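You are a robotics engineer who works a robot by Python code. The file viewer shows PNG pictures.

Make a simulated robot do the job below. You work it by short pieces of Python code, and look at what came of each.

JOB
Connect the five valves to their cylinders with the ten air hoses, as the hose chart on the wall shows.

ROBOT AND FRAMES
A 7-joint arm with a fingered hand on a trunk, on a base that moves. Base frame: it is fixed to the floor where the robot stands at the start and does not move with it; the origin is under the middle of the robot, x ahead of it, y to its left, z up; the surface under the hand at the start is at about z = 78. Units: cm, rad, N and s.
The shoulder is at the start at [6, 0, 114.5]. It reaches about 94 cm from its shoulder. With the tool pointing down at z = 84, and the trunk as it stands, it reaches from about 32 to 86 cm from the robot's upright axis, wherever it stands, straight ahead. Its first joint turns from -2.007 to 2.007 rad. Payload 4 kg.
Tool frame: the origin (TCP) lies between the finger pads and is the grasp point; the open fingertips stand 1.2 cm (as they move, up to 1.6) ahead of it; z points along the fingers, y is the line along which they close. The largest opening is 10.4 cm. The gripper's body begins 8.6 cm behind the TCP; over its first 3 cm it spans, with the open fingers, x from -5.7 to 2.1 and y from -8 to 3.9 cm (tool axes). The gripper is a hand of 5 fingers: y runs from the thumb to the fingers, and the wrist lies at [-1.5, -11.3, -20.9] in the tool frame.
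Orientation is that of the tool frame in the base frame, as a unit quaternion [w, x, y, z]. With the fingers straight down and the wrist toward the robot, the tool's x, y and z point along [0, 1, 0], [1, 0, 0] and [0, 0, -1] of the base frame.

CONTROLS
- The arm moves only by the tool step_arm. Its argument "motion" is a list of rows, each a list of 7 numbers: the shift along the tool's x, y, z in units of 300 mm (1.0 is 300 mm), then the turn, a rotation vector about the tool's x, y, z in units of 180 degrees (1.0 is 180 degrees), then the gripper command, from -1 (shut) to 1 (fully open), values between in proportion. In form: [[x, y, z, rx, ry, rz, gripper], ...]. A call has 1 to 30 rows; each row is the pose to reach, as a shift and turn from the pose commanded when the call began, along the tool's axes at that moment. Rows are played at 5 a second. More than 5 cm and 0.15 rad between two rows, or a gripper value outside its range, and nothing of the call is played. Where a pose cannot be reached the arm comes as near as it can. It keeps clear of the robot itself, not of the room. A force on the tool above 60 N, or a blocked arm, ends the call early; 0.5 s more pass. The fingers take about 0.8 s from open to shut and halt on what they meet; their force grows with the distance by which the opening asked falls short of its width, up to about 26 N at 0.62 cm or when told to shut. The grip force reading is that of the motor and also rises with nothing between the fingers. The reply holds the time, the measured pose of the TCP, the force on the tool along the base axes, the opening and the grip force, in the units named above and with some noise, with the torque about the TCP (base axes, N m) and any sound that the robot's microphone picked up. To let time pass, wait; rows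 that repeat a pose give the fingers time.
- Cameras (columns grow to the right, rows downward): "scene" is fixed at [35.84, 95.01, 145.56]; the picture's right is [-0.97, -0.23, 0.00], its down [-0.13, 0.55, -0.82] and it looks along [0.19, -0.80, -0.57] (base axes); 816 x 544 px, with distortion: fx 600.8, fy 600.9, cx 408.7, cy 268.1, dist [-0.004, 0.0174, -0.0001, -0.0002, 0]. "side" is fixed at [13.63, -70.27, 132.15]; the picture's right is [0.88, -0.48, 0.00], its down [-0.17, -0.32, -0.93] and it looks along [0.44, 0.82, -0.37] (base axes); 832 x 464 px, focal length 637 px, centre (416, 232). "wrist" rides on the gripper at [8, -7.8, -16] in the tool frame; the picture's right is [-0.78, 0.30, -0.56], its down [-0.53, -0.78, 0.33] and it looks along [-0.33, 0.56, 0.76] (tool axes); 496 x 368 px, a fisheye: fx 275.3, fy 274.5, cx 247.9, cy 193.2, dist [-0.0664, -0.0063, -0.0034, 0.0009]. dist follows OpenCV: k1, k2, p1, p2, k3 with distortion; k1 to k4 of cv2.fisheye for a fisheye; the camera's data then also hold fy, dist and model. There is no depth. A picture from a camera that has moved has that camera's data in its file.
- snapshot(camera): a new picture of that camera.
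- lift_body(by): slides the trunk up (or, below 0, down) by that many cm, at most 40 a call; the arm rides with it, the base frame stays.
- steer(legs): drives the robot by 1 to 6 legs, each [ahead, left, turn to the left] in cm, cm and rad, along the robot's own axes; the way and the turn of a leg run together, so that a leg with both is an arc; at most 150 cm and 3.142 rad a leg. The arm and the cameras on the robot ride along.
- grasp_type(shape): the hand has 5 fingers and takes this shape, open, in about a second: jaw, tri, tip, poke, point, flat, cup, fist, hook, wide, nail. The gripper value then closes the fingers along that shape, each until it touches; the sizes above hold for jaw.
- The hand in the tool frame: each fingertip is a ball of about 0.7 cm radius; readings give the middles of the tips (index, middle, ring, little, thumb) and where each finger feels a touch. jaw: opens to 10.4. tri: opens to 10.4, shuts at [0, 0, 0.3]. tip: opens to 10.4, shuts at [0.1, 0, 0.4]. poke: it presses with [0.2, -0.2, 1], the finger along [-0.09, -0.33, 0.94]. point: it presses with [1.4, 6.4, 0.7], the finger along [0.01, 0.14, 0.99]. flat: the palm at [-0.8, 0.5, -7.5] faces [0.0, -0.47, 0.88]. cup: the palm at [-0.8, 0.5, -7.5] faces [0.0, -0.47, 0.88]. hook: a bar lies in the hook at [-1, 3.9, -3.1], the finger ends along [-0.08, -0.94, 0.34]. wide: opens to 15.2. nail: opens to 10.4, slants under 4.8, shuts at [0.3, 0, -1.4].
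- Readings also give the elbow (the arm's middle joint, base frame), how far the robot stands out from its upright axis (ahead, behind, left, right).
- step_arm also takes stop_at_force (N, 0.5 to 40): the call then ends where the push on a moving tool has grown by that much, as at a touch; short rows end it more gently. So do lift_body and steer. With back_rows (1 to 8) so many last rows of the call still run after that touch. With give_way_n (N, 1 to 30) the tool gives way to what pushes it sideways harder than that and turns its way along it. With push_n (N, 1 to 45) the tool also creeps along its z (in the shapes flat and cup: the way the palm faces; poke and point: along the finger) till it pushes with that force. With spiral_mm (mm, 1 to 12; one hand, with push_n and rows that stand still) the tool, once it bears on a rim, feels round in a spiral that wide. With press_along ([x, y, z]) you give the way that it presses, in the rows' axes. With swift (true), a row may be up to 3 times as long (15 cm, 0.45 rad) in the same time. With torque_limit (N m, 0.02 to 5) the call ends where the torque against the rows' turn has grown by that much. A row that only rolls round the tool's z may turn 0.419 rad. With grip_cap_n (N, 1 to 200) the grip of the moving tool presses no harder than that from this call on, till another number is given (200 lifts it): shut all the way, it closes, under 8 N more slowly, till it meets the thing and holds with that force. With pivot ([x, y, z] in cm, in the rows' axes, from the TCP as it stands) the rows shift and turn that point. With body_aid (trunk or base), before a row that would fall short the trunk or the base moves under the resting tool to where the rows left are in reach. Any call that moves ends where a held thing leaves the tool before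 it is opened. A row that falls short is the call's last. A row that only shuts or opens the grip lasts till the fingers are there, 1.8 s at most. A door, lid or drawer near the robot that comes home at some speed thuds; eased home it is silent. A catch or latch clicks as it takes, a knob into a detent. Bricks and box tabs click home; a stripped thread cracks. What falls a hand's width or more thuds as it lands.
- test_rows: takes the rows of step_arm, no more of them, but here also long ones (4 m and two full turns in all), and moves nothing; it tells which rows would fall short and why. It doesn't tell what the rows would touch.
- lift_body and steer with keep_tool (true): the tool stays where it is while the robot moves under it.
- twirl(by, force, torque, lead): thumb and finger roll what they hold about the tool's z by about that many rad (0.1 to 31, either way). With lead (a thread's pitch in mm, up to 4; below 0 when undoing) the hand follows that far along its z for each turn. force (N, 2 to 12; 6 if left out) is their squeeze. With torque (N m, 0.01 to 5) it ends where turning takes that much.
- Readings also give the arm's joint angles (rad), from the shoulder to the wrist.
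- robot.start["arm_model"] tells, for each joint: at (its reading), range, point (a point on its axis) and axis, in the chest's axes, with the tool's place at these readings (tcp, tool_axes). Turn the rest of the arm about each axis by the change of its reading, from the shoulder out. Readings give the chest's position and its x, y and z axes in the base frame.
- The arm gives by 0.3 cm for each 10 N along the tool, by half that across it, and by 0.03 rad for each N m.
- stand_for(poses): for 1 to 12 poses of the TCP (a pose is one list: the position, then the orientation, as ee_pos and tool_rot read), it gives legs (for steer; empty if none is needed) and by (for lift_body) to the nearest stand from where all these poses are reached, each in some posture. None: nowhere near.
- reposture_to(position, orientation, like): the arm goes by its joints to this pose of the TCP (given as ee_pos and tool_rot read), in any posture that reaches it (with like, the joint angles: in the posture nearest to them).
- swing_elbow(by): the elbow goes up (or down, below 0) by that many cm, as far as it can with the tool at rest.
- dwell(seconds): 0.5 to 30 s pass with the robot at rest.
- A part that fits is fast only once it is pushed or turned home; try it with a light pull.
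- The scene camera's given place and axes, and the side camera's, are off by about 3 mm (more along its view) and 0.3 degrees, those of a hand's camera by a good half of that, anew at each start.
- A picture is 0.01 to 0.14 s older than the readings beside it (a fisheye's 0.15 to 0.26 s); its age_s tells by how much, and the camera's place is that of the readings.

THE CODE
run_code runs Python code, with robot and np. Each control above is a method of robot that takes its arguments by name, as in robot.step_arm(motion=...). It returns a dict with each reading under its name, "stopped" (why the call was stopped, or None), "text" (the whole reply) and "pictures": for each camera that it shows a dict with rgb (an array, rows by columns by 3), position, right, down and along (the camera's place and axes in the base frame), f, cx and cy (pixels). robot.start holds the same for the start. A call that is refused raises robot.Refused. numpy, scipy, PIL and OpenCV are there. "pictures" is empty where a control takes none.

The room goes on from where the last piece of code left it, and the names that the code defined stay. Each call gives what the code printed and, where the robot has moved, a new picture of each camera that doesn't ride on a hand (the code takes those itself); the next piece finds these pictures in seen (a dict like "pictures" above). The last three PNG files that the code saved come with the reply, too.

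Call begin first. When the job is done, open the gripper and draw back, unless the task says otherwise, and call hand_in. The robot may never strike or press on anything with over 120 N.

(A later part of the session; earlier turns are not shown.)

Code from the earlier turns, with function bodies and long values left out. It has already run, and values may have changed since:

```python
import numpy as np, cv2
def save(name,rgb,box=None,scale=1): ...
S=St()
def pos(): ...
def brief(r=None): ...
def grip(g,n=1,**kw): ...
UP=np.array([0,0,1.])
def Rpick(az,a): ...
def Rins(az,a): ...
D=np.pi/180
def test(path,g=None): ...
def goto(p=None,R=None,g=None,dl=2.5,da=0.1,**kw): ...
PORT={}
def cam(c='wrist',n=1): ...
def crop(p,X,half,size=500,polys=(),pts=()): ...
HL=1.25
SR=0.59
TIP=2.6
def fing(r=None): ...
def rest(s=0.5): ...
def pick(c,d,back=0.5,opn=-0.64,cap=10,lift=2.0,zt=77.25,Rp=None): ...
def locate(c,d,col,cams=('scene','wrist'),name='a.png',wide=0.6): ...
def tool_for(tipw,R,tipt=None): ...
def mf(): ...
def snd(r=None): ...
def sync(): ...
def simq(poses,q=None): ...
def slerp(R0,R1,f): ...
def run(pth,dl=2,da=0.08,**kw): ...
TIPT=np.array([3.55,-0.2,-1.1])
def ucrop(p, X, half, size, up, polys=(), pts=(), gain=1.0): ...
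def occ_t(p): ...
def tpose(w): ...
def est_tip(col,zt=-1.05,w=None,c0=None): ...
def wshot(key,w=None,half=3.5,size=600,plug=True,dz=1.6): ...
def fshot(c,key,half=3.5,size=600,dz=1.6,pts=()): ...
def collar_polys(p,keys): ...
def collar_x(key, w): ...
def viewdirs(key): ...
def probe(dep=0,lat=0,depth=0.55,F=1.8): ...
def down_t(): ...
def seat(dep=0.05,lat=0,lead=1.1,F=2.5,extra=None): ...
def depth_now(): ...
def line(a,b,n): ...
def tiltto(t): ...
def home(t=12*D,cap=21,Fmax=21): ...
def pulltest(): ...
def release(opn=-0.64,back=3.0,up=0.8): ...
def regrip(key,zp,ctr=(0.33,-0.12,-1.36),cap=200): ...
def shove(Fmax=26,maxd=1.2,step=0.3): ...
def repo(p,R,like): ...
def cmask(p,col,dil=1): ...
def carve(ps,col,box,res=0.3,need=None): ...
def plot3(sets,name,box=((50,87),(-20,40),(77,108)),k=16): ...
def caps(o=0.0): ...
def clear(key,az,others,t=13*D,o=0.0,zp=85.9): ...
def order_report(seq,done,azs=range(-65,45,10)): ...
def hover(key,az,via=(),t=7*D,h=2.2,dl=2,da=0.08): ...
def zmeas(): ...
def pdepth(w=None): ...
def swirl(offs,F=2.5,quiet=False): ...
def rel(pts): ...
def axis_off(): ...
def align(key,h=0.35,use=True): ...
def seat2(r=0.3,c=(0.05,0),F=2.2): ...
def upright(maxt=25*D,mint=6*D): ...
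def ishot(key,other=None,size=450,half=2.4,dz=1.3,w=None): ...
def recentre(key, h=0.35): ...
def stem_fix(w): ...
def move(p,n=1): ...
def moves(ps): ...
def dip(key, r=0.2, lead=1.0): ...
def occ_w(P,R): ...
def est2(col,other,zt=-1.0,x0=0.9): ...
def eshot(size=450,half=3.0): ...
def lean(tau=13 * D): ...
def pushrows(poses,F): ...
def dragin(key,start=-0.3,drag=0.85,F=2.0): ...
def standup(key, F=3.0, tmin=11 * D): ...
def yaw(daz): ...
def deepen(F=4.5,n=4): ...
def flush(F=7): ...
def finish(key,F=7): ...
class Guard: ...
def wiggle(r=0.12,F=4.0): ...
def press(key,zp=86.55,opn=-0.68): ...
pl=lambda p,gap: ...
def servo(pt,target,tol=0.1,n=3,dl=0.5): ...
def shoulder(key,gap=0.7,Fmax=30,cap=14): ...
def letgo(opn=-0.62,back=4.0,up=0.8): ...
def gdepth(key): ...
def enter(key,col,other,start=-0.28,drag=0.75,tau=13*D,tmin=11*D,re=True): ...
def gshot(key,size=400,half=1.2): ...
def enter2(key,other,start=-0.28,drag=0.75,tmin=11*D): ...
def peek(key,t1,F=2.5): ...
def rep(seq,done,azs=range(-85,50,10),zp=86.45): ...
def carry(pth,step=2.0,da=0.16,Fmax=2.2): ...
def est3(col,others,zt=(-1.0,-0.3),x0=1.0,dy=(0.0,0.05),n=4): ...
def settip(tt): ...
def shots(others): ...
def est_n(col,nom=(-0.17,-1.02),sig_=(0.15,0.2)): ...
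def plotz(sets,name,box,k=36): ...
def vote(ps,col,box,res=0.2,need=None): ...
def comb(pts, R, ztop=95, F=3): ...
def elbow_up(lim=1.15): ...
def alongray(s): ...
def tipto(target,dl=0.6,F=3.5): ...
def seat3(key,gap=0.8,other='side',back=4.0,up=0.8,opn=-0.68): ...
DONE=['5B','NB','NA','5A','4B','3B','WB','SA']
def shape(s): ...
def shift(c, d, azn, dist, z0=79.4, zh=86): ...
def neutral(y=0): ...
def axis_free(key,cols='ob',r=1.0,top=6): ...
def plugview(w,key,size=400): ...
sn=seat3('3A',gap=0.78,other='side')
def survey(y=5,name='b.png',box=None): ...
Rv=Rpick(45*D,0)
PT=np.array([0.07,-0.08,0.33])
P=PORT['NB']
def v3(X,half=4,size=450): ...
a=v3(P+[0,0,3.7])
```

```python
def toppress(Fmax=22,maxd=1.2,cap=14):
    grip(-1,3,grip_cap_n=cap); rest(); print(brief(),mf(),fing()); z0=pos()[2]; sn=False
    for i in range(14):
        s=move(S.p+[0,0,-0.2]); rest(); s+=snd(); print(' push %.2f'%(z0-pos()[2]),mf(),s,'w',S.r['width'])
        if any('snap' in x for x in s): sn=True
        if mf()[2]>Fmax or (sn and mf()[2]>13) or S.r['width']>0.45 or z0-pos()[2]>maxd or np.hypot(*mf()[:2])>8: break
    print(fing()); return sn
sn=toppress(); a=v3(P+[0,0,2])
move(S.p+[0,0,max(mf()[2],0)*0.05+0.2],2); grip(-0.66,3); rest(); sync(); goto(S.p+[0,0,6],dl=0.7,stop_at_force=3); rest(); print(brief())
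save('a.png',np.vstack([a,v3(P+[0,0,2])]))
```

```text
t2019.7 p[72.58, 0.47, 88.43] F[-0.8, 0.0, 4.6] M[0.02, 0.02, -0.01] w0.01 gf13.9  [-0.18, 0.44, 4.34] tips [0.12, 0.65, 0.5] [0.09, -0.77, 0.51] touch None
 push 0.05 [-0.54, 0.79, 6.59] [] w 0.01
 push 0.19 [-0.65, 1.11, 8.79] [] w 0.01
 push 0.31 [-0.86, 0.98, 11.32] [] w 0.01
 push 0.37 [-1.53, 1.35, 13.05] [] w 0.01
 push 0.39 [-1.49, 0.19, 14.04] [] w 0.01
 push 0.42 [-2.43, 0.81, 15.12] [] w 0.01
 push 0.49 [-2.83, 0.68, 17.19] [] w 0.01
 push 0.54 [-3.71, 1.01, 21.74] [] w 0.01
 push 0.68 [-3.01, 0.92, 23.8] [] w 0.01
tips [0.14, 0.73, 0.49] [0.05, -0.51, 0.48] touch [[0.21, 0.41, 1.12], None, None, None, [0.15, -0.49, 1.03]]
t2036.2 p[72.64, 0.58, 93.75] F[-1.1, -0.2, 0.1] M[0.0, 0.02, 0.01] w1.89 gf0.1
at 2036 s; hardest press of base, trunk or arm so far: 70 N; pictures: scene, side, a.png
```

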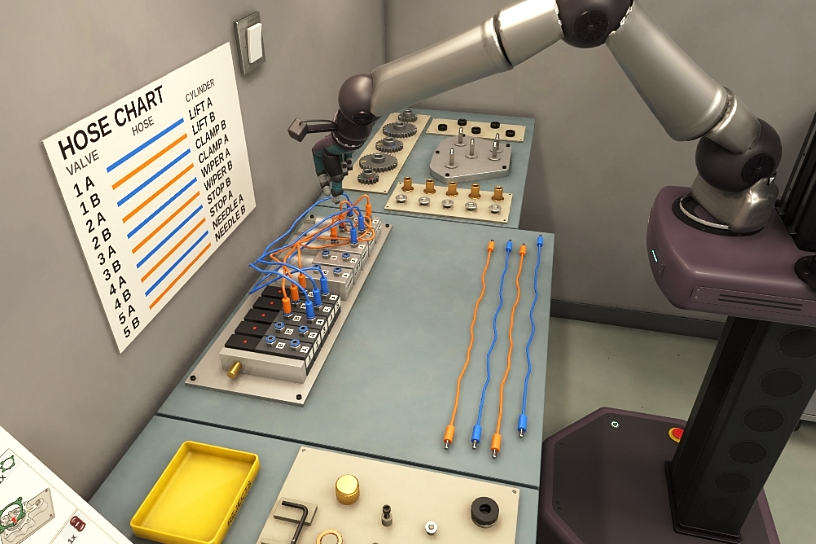

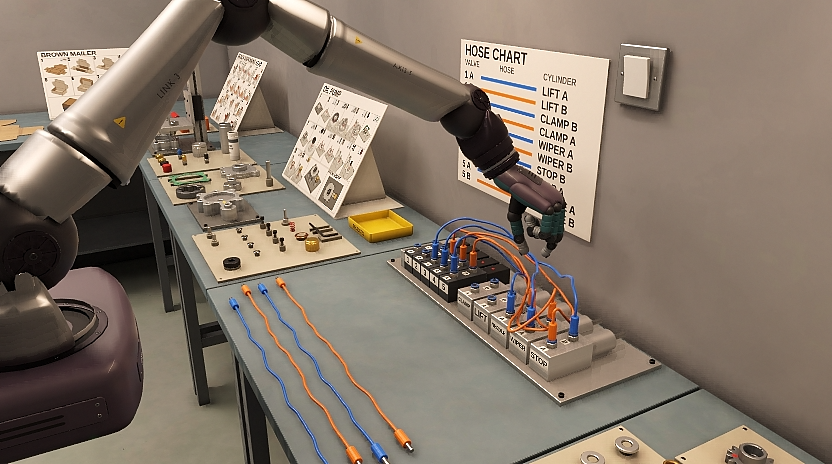

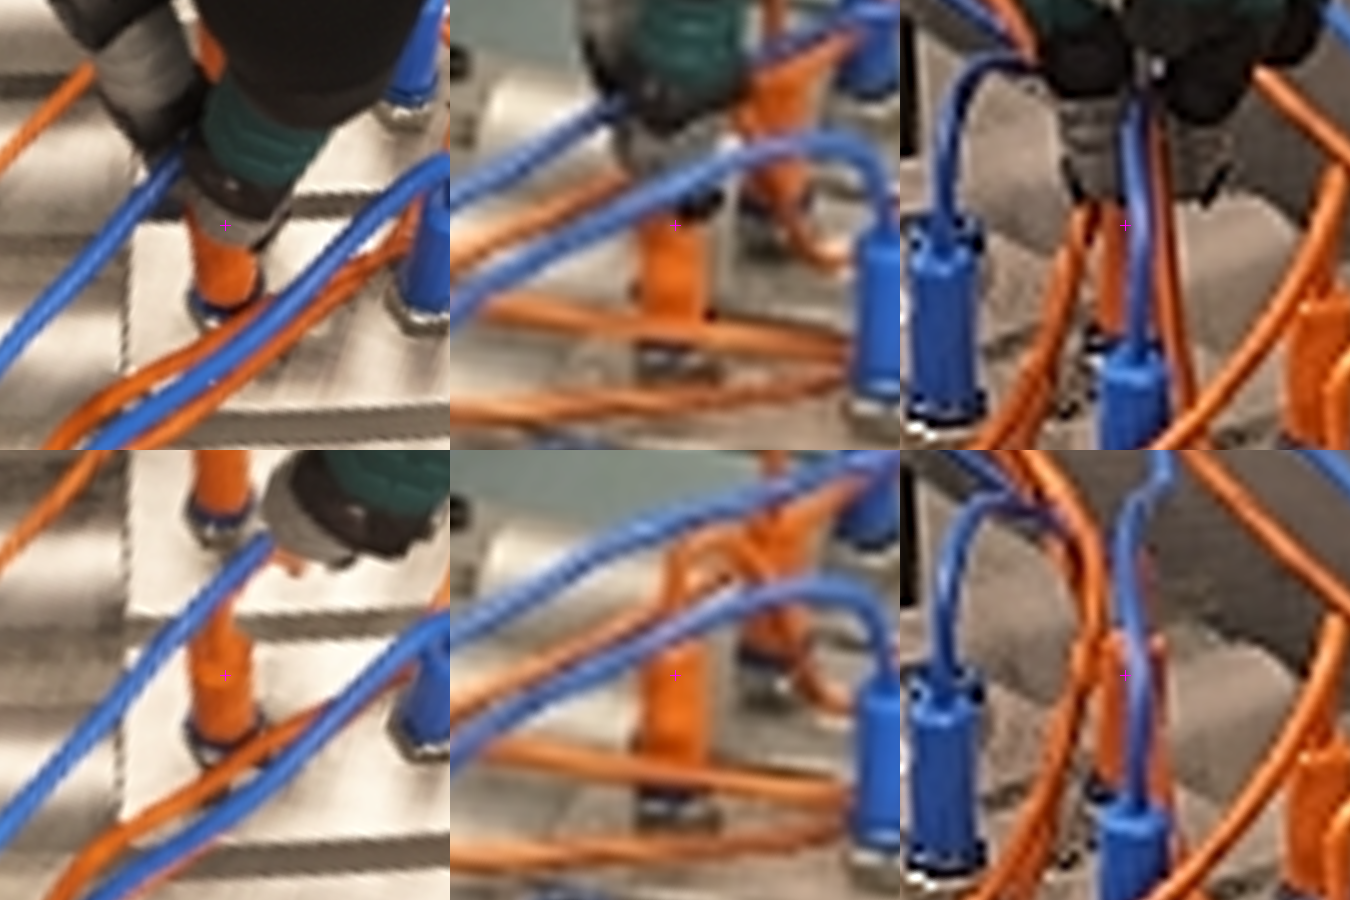

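```python
run([(np.array([62,0,103.]),Rpick(45*D,0)),(np.array([58,-2,100.]),Rins(20*D,45*D)),(np.array([61,-4,92.]),Rins(-3*D,15*D)),(np.array([62.5,-4.5,90.]),Rins(0*D,15*D))]); rest(); elbow_up(1.3); w=cam(n=4)
save('a.png',np.hstack([plugview(w,k) for k in ('NA','NB','WB','SA')])); print(S.r['joint angles'])
```

```text
elbow [35.88, 0.6, 126.69] [-0.03, 1.025, -0.525, 1.873, -0.918, -1.531, -0.901]
[-0.03, 1.025, -0.525, 1.873, -0.918, -1.531, -0.901]
at 2049 s; hardest press of base, trunk or arm so far: 70 N; pictures: scene, side, a.png
```

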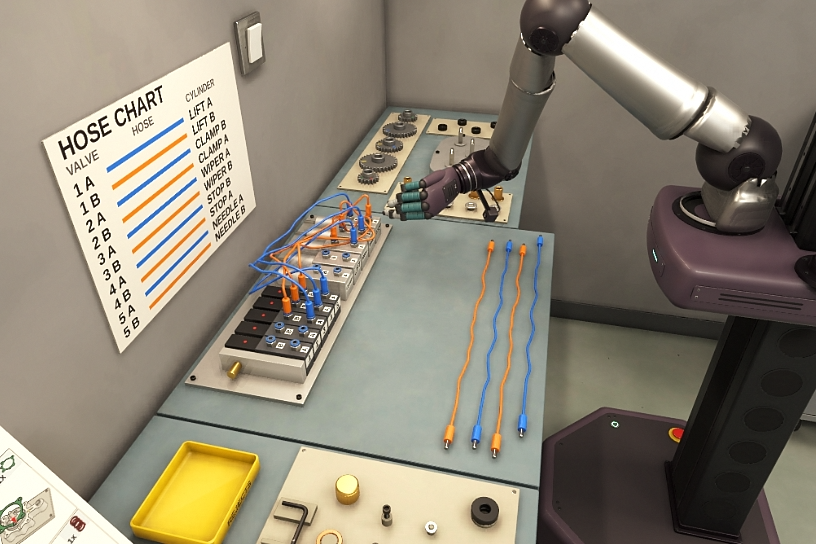

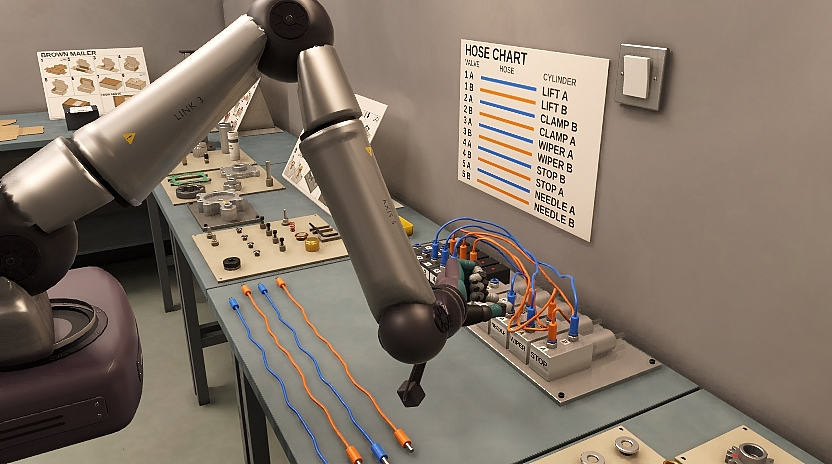

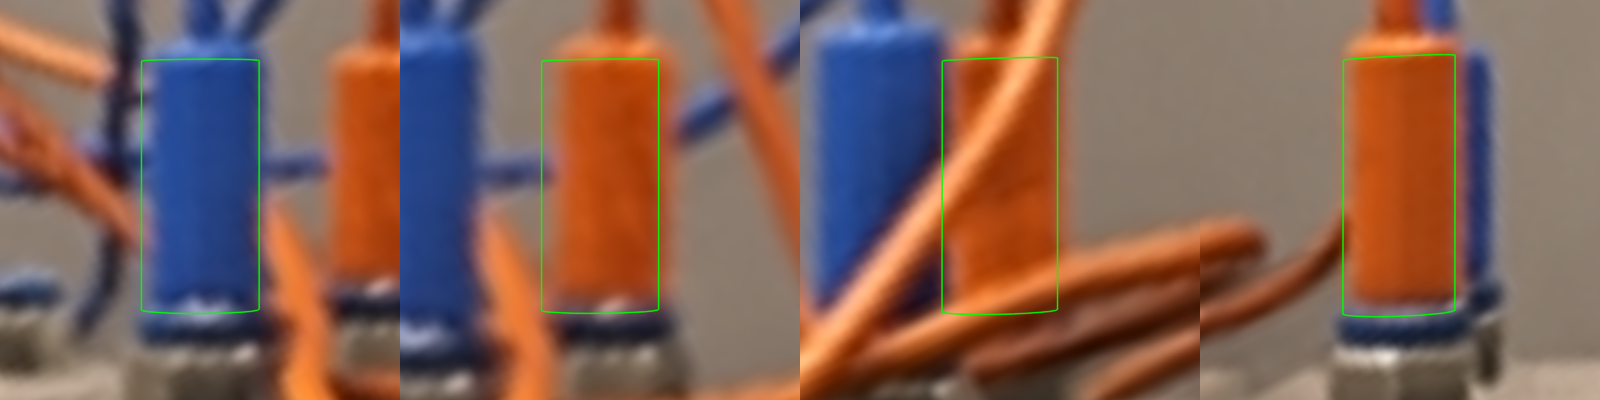

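```python
run([(np.array([57,-5,99.]),S.R)]); neutral(-8)
run([(np.array([46,-11,92.]),Rpick(40*D,0))]); rest()
c,d=locate(np.array([43.08,-11.9,78.5]),np.array([0,-1.,0]),'o',cams=('scene','wrist'),name=None)
shift(c,d,0,2.6)
c=c+[2.6,0,0]; shape('nail'); R3=Rpick(-90*D,0)
ok=run([(np.array([45.5,-12,88.]),Rpick(-50*D,0)),(np.r_[c[:2],85],R3)]); elbow_up()
c,d=locate(c,d,'o',cams=('scene','wrist'),wide=1.2)
for az in (-40,-35,-30,-25):
    Rt=Rins(az*D,15*D); Rm=Rins(-5*D,17*D); pt=tool_for(PORT['LB']+[0,0,2.5],Rt)
    post=[(np.array([47,-9,87.]),R3),(np.array([52,-3,93.]),slerp(R3,Rm,0.4)),(np.array([59,2,96.]),slerp(R3,Rm,0.8)),(np.array([65,5,96.]),Rm),(np.array([73,5,96.]),Rt)]
    print(az,test(post+[(pt,Rt),(pt-[0,0,3.5],Rins(az*D,10*D))])['text'].split('\n')[0][:150])
```

```text
reposture t2056.0 p[53.0, -7.9, 107.02] F[-0.2, -0.9, -0.2] M[0.02, -0.04, 0.01] w1.89 gf0.1  [0.417, 0.148, 0.169, 1.861, 0.262, 0.52, -0.442] [10.82, -2.03, 142.67]
plug [ 43.14  -11.951  78.518] [ 0.005 -1.     0.011] az -90 q 0.10
t2068.6 p[41.54, -12.13, 79.33] F[0.4, -0.2, -0.9] M[0.03, -0.02, -0.04] w0.00 gf5.2 
t2071.5 p[44.16, -11.99, 79.47] F[0.7, 0.4, -0.8] M[-0.01, -0.01, -0.02] w0.00 gf4.6 
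elbow [34.7, 5.43, 127.73] [-0.194, 0.979, -0.616, 1.468, 0.295, 1.463, 2.665]
plug [ 45.678 -11.803  78.52 ] [ 0.194 -0.981  0.001] az -79 q 0.11
-40 would fall short: row 5, 6, 7 (row 5: joint 5 at its end (1 is at the shoulder); short by 3.8 cm and 0.332 rad; another posture of the arm reaches the
-35 would fall short: row 5, 6, 7 (row 5: joint 5 at its end (1 is at the shoulder); short by 3.0 cm and 0.209 rad; another posture of the arm reaches the
-30 would fall short: row 5, 6, 7 (row 5: joint 5 at its end (1 is at the shoulder); short by 2.1 cm and 0.122 rad; another posture of the arm reaches the
-25 would fall short: row 5, 6, 7 (row 5: joint 5 at its end (1 is at the shoulder); short by 0.5 cm and 0.035 rad; another posture of the arm reaches the
at 2082 s; hardest press of base, trunk or arm so far: 70 N; pictures: scene, side, a.png
```

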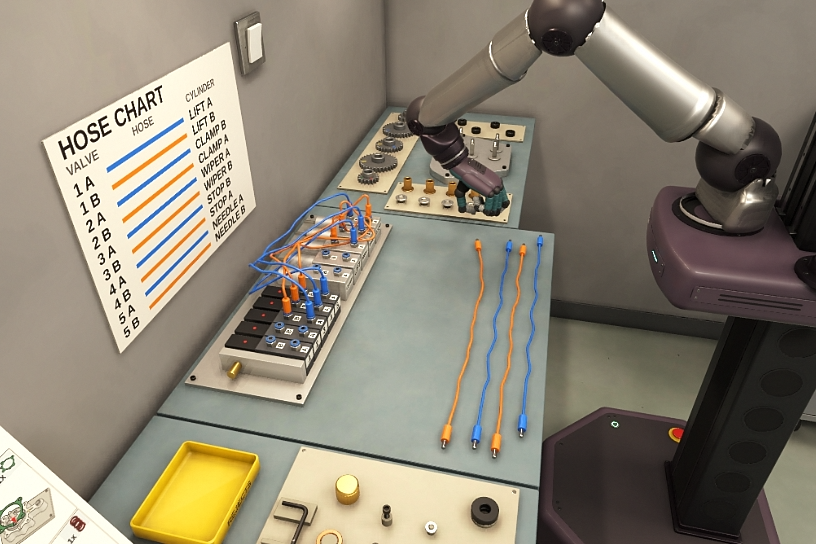

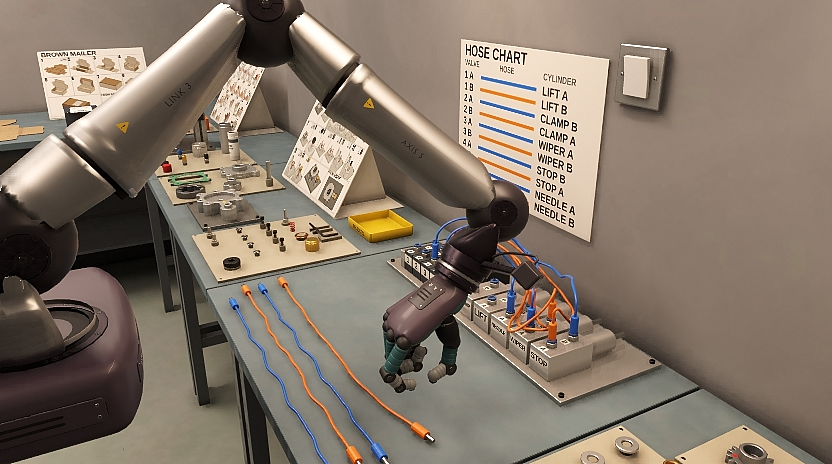

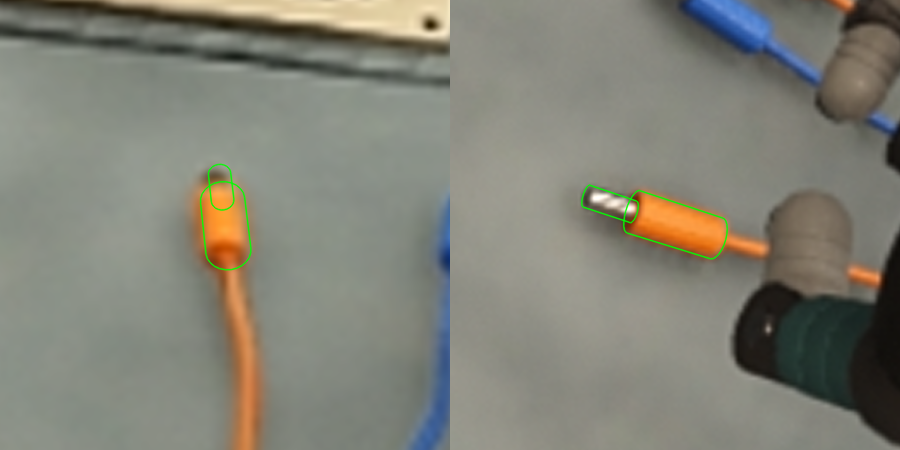

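```python
Rt=Rins(-45*D,15*D); pt=tool_for(PORT['LB']+[0,0,2.5],Rt)
post=[(np.array([47,-9,88.]),Rpick(-79*D,0)),(np.array([50,-3,98.]),Rpick(-20*D,0)),(np.array([54,0,103.]),Rpick(60*D,0)),(np.array([57,2,104.]),Rins(65*D,60*D)),(np.array([60,4,103.]),Rins(20*D,25*D)),(np.array([64,6,99.]),Rins(-25*D,17*D)),(np.array([70,7,97.]),Rt)]
tx=test(post+[(pt,Rt),(pt-[0,0,3.5],Rins(-45*D,10*D))])['text'].split('\n')[0][:200]; print(tx)
if tx.startswith('every'):
    ok=pick(c,d,back=0.65,opn=-0.66); print(ok,S.r['joint angles'])
    if ok and S.r['gripper_force']>8:
        ok=run(post); rest(); elbow_up(); print(ok,brief(),fing())
        est_n('o'); save('a.png',shots(['side'])); save('b.png',np.hstack([crop(cam('scene',2),[68,10,86],20,550),wshot('LB',S.w,half=8,size=550,dz=3)]))
```

```text
would fall short: row 7, 8, 9 (row 7: joint 5 at its end (1 is at the shoulder); short by 6.4 cm and 0.401 rad; another posture of the arm reaches the last pose; with body_aid the robot looks for a pl
at 2082 s; hardest press of base, trunk or arm so far: 70 N; pictures: scene, side
```

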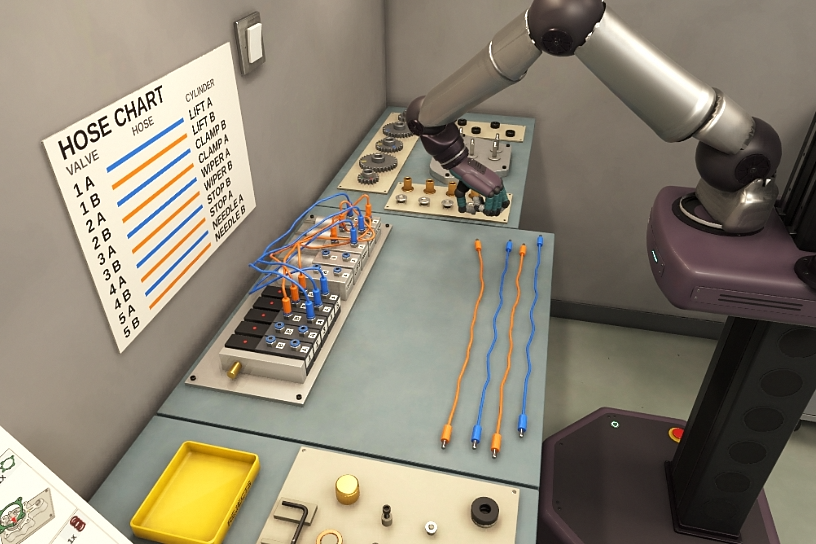

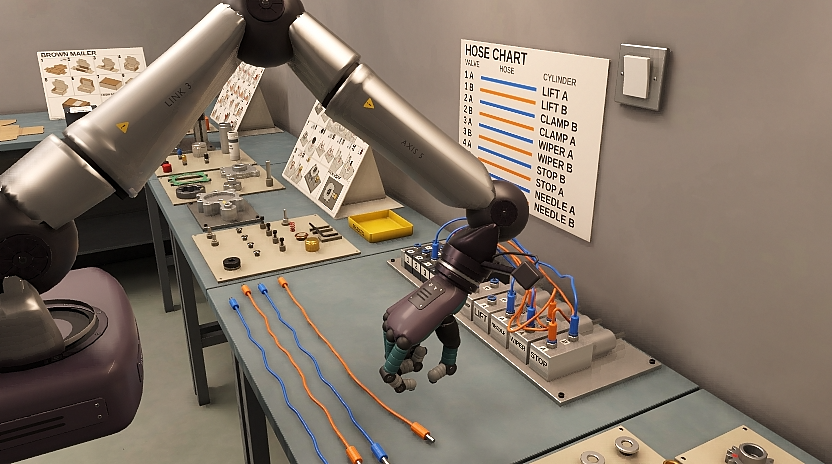

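```python
import inspect
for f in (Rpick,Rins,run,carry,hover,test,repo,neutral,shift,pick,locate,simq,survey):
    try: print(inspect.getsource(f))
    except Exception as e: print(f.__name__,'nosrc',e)
r=robot.dwell(seconds=0.5); 
print(r['text'])
s=cam('scene'); sd=cam('side')
save('a.png',s['rgb'],scale=2); save('b.png',sd['rgb'],scale=2)
```

```text
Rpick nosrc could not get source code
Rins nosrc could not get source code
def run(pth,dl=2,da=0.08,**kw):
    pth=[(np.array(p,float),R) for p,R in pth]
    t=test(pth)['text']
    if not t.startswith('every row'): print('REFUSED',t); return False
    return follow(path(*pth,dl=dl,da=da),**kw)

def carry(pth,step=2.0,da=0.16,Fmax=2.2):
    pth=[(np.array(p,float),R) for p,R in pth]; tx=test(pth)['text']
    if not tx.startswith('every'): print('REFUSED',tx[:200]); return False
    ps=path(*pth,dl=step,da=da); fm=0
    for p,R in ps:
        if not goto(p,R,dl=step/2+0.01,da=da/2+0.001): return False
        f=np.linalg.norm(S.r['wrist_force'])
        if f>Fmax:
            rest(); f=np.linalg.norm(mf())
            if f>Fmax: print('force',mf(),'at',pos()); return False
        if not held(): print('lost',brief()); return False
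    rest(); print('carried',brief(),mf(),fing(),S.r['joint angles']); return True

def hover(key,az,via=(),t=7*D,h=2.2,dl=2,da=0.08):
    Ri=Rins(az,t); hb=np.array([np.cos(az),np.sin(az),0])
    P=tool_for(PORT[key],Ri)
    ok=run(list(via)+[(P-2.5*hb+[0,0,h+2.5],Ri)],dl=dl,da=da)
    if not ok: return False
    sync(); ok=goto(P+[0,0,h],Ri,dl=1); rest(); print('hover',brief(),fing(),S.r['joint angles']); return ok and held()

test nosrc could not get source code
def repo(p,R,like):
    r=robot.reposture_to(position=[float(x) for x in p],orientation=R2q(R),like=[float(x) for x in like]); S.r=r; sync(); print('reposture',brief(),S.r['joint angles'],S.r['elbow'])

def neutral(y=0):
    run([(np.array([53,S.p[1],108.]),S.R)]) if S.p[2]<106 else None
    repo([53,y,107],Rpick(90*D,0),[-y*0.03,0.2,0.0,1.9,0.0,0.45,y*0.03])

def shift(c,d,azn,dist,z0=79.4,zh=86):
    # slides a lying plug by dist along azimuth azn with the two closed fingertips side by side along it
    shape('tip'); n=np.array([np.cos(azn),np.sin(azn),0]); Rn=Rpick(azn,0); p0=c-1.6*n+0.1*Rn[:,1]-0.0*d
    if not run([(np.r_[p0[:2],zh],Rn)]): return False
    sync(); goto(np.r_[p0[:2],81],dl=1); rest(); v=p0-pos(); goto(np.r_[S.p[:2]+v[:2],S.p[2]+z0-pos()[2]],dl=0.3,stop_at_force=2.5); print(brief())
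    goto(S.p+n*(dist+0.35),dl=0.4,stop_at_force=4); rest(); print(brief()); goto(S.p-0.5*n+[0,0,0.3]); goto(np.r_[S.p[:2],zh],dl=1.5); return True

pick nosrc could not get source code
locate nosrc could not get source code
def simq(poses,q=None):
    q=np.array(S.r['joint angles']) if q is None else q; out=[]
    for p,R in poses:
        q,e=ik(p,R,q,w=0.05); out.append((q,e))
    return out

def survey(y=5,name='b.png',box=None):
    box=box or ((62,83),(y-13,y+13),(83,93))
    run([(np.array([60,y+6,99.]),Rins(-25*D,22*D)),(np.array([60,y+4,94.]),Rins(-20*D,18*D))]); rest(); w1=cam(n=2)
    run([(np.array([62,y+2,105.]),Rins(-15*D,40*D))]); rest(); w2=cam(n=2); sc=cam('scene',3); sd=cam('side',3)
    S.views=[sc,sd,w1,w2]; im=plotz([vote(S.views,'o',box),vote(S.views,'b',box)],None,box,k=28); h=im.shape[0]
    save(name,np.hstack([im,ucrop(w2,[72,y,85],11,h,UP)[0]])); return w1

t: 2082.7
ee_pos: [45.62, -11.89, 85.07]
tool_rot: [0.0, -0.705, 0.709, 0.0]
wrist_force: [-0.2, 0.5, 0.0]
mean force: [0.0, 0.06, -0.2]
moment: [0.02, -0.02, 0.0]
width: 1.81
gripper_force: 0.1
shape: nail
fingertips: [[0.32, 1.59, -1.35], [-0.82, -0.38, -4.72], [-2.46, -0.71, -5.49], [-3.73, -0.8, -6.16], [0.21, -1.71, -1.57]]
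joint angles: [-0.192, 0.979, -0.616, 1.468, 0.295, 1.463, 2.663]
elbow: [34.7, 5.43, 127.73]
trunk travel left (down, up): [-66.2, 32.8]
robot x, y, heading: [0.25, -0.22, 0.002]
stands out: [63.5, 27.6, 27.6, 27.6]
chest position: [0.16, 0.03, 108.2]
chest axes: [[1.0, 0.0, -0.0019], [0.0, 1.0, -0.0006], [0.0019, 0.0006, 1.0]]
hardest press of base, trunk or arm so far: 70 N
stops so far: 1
at 2083 s; hardest press of base, trunk or arm so far: 70 N; pictures: scene, side, a.png, b.png
```

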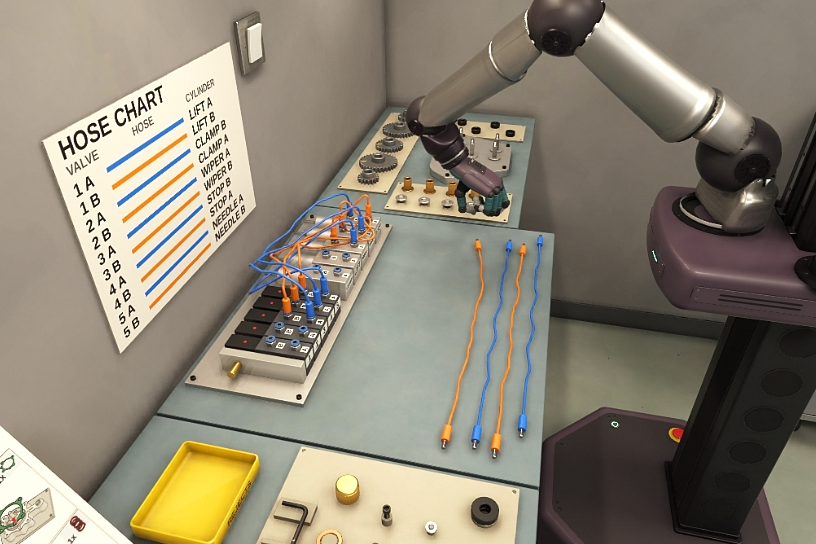

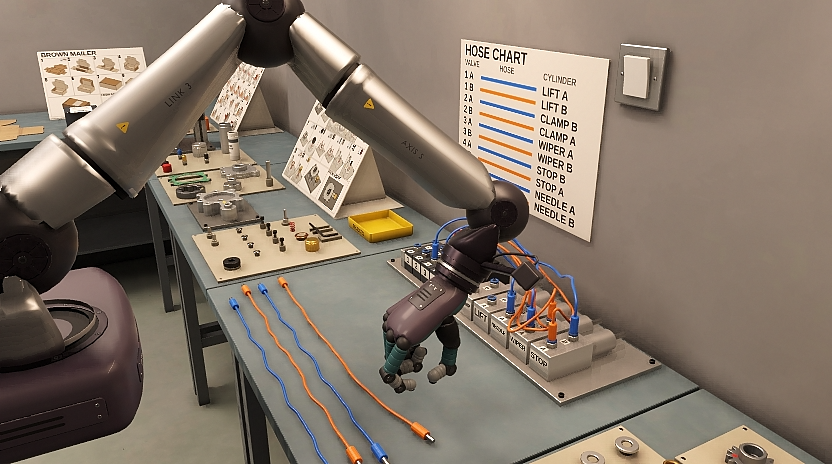

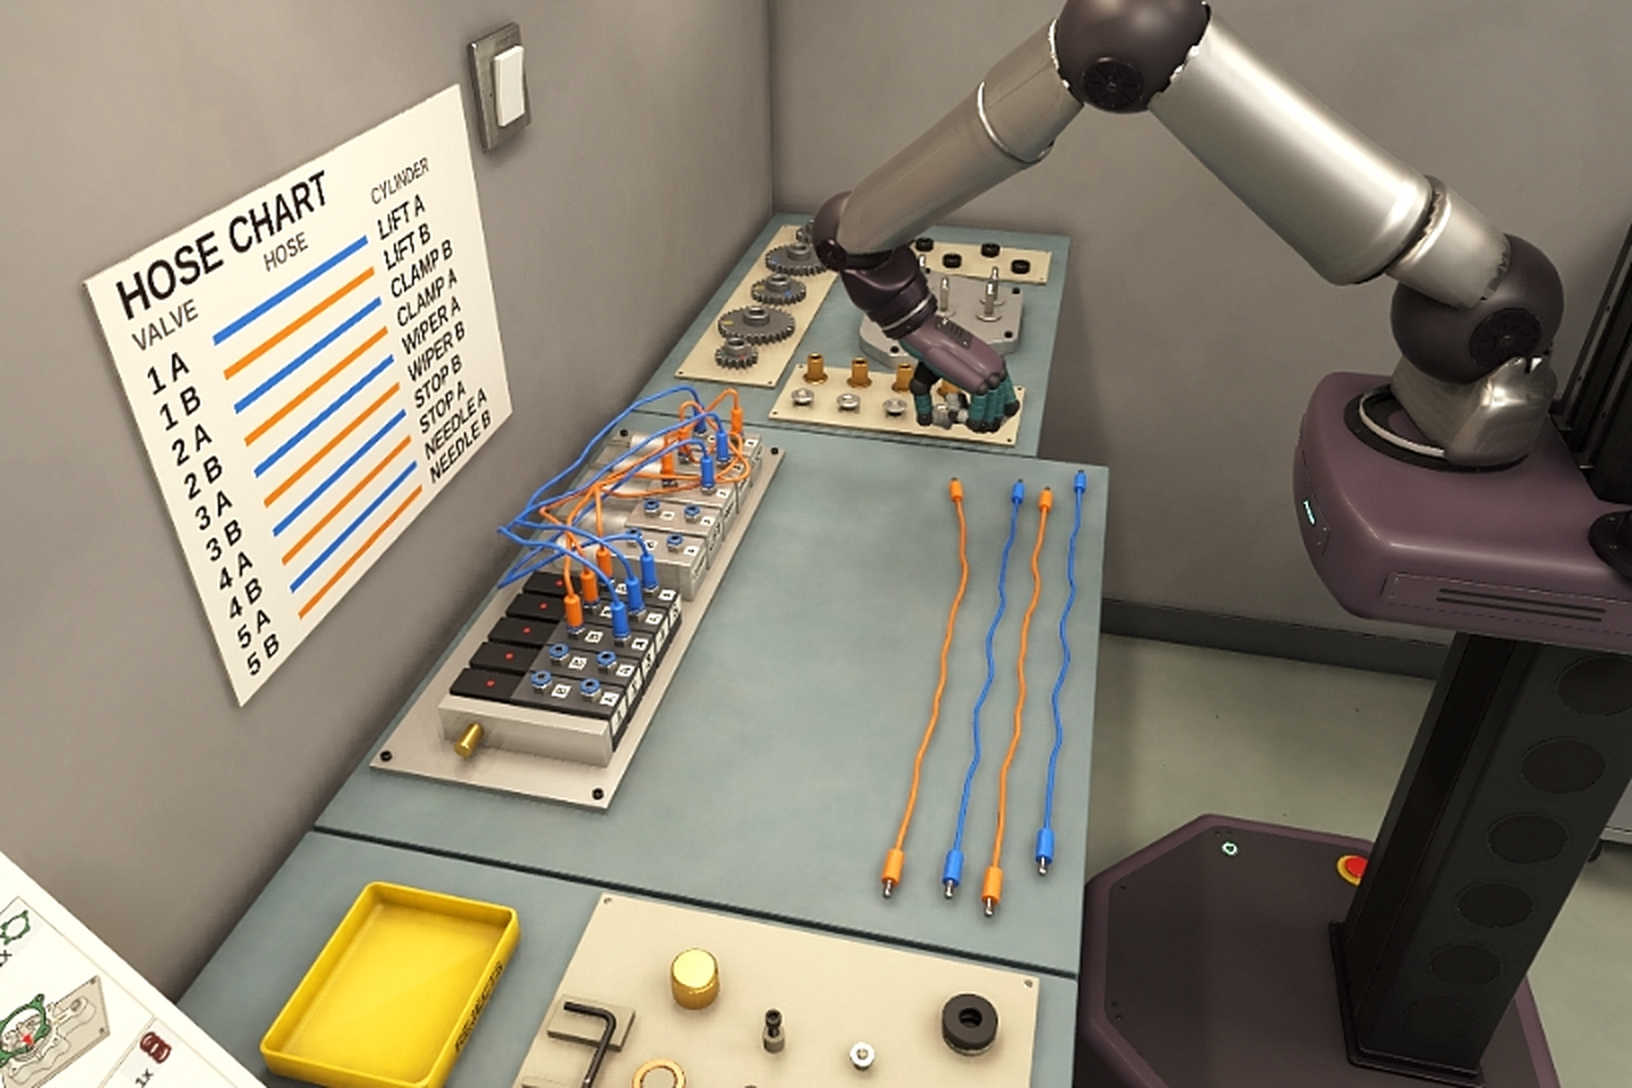

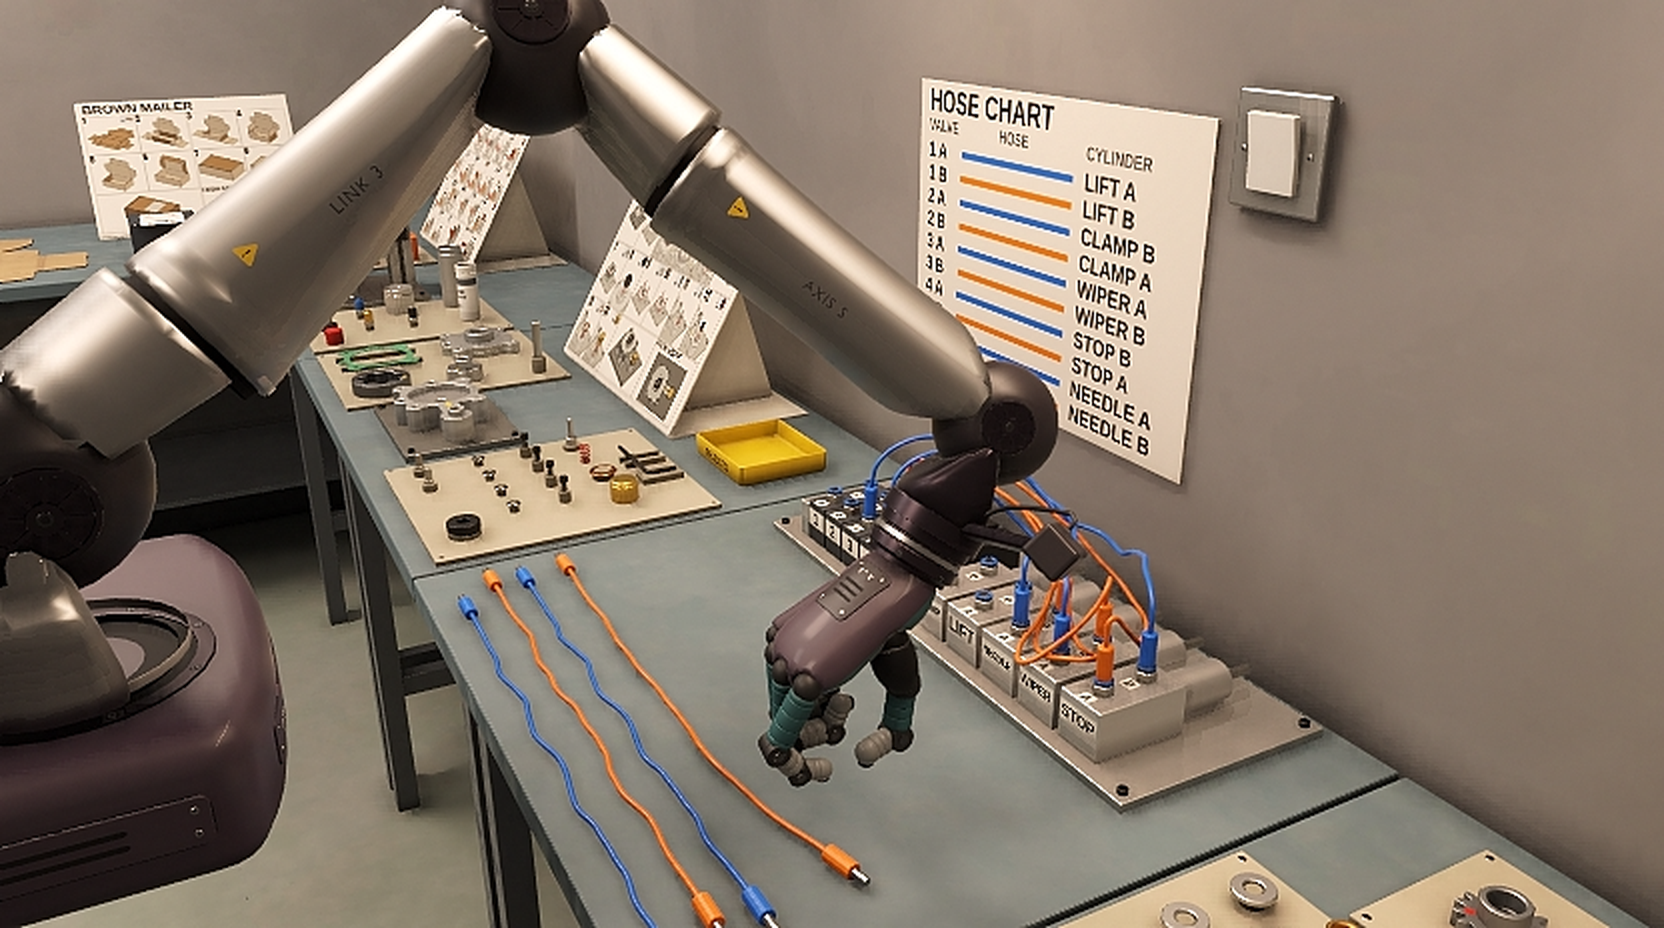

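```python
np.set_printoptions(precision=2,suppress=True)
print(Rpick(90*D,0)); print(Rins(0,0)); print(Rins(80*D,60*D)); print(Rins(-45*D,16*D)); print(TIPT,TIP,HL,SR)
import dis
print(robot.start['arm_model'])
print(PORT)
rep(['LB','1B','CA','2B','CB','2A','LA','1A'],DONE)
```

```text
[[ 0.  1.  0.]
 [ 1. -0.  0.]
 [ 0.  0. -1.]]
[[-0.  0.  1.]
 [-0.  1.  0.]
 [-1.  0.  0.]]
[[-0.15 -0.98  0.09]
 [-0.85  0.17  0.49]
 [-0.5   0.   -0.87]]
[[-0.19  0.71  0.68]
 [ 0.19  0.71 -0.68]
 [-0.96  0.   -0.28]]
[ 3.55 -0.2  -1.1 ] 2.6 1.25 0.59
{'at': [1.57865, 0.39828, 1.26693, 2.18917, -0.47717, 0.24487, -0.02461], 'range': [[-1.95477, 1.95477], [-0.31416, 2.70526], [-2.56563, 2.56563], [0.03491, 2.6529], [-2.86234, 2.86234], [-2.00713, 2.00713], [-3.00197, 3.00197]], 'point': [[5.93, 0.01, -9.98], [5.92, 0.01, 0.02], [5.89, -4.06, 9.69], [5.8, -13.57, 32.28], [14.51, -13.63, 25.24], [33.02, -13.78, 10.28], [37.24, -13.78, 4.69]], 'axis': [[0.0007, -0.0001, -1.0], [1.0, -0.0079, 0.0007], [-0.0037, -0.3878, 0.9217], [0.3059, 0.8771, 0.3703], [0.7779, -0.006, -0.6284], [0.0196, 0.9997, 0.0147], [0.6024, -0.0001, -0.7982]], 'slides': [False, False, False, False, False, False, False], 'tcp': [44.38, -12.28, -10.63], 'tool_axes': [[0.0, 1.0, -0.0001], [1.0, 0.0, 0.0007], [0.0007, -0.0001, -1.0]]}
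{'1A': array([68.68, 31.09, 84.08]), '1B': array([72.68, 31.09, 84.08]), '2A': array([68.68, 27.7 , 84.08]), '2B': array([72.68, 27.7 , 84.08]), '3A': array([68.68, 24.31, 84.08]), '3B': array([72.68, 24.31, 84.08]), '4A': array([68.68, 20.91, 84.08]), '4B': array([72.68, 20.91, 84.08]), '5A': array([68.68, 17.52, 84.08]), '5B': array([72.68, 17.52, 84.08]), 'CA': array([68.7 , 10.71, 84.08]), 'CB': array([72.7 , 10.71, 84.08]), 'LA': array([68.7 ,  5.71, 84.08]), 'LB': array([72.7 ,  5.71, 84.08]), 'NA': array([68.7 ,  0.71, 84.08]), 'NB': array([72.7 ,  0.71, 84.08]), 'WA': array([68.7 , -4.3 , 84.08]), 'WB': array([72.7 , -4.3 , 84.08]), 'SA': array([68.7 , -9.31, 84.08]), 'SB': array([72.7 , -9.31, 84.08])}
        -85   -75   -65   -55   -45   -35   -25   -15    -5     5    15    25    35    45
LB      1.5   2.2   2.4   2.0   1.7   1.3   0.6  -0.2  -0.6  -0.6  -0.4  -0.5  -9.0  -9.0
1B      5.2   4.6   4.1   3.7   3.3   3.0   2.2   1.3   0.6   0.3   0.2  -0.2  -9.0  -9.0
CA      0.3   0.2   0.0  -0.1   0.0   0.2   0.4   0.7   1.4   2.1   2.2   1.9   1.6   1.2
2B      1.2   1.1   0.8   0.5   0.1  -0.5  -0.8  -0.8  -0.9  -0.9  -0.9  -0.8  -9.0  -9.0
CB     -0.8  -0.8  -0.7  -0.6  -0.1   0.1   0.4   0.6   0.3  -0.0  -0.4  -0.5  -9.0  -9.0
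2A     -0.6  -0.7  -0.3   0.3   0.7   0.6   0.1  -0.5  -0.9  -0.9  -0.9  -0.8  -0.5  -0.4
LA     -0.3  -0.1  -0.0  -0.3  -0.5  -0.7  -0.7  -0.4   0.1  -0.0  -0.4  -0.5  -0.7  -0.6
1A     -0.3   0.2   0.7   1.3   1.1   0.6   0.1  -0.5  -0.9  -0.9  -0.9  -0.8  -0.5  -0.4
at 2083 s; hardest press of base, trunk or arm so far: 70 N; pictures: none, as the robot has not moved
```

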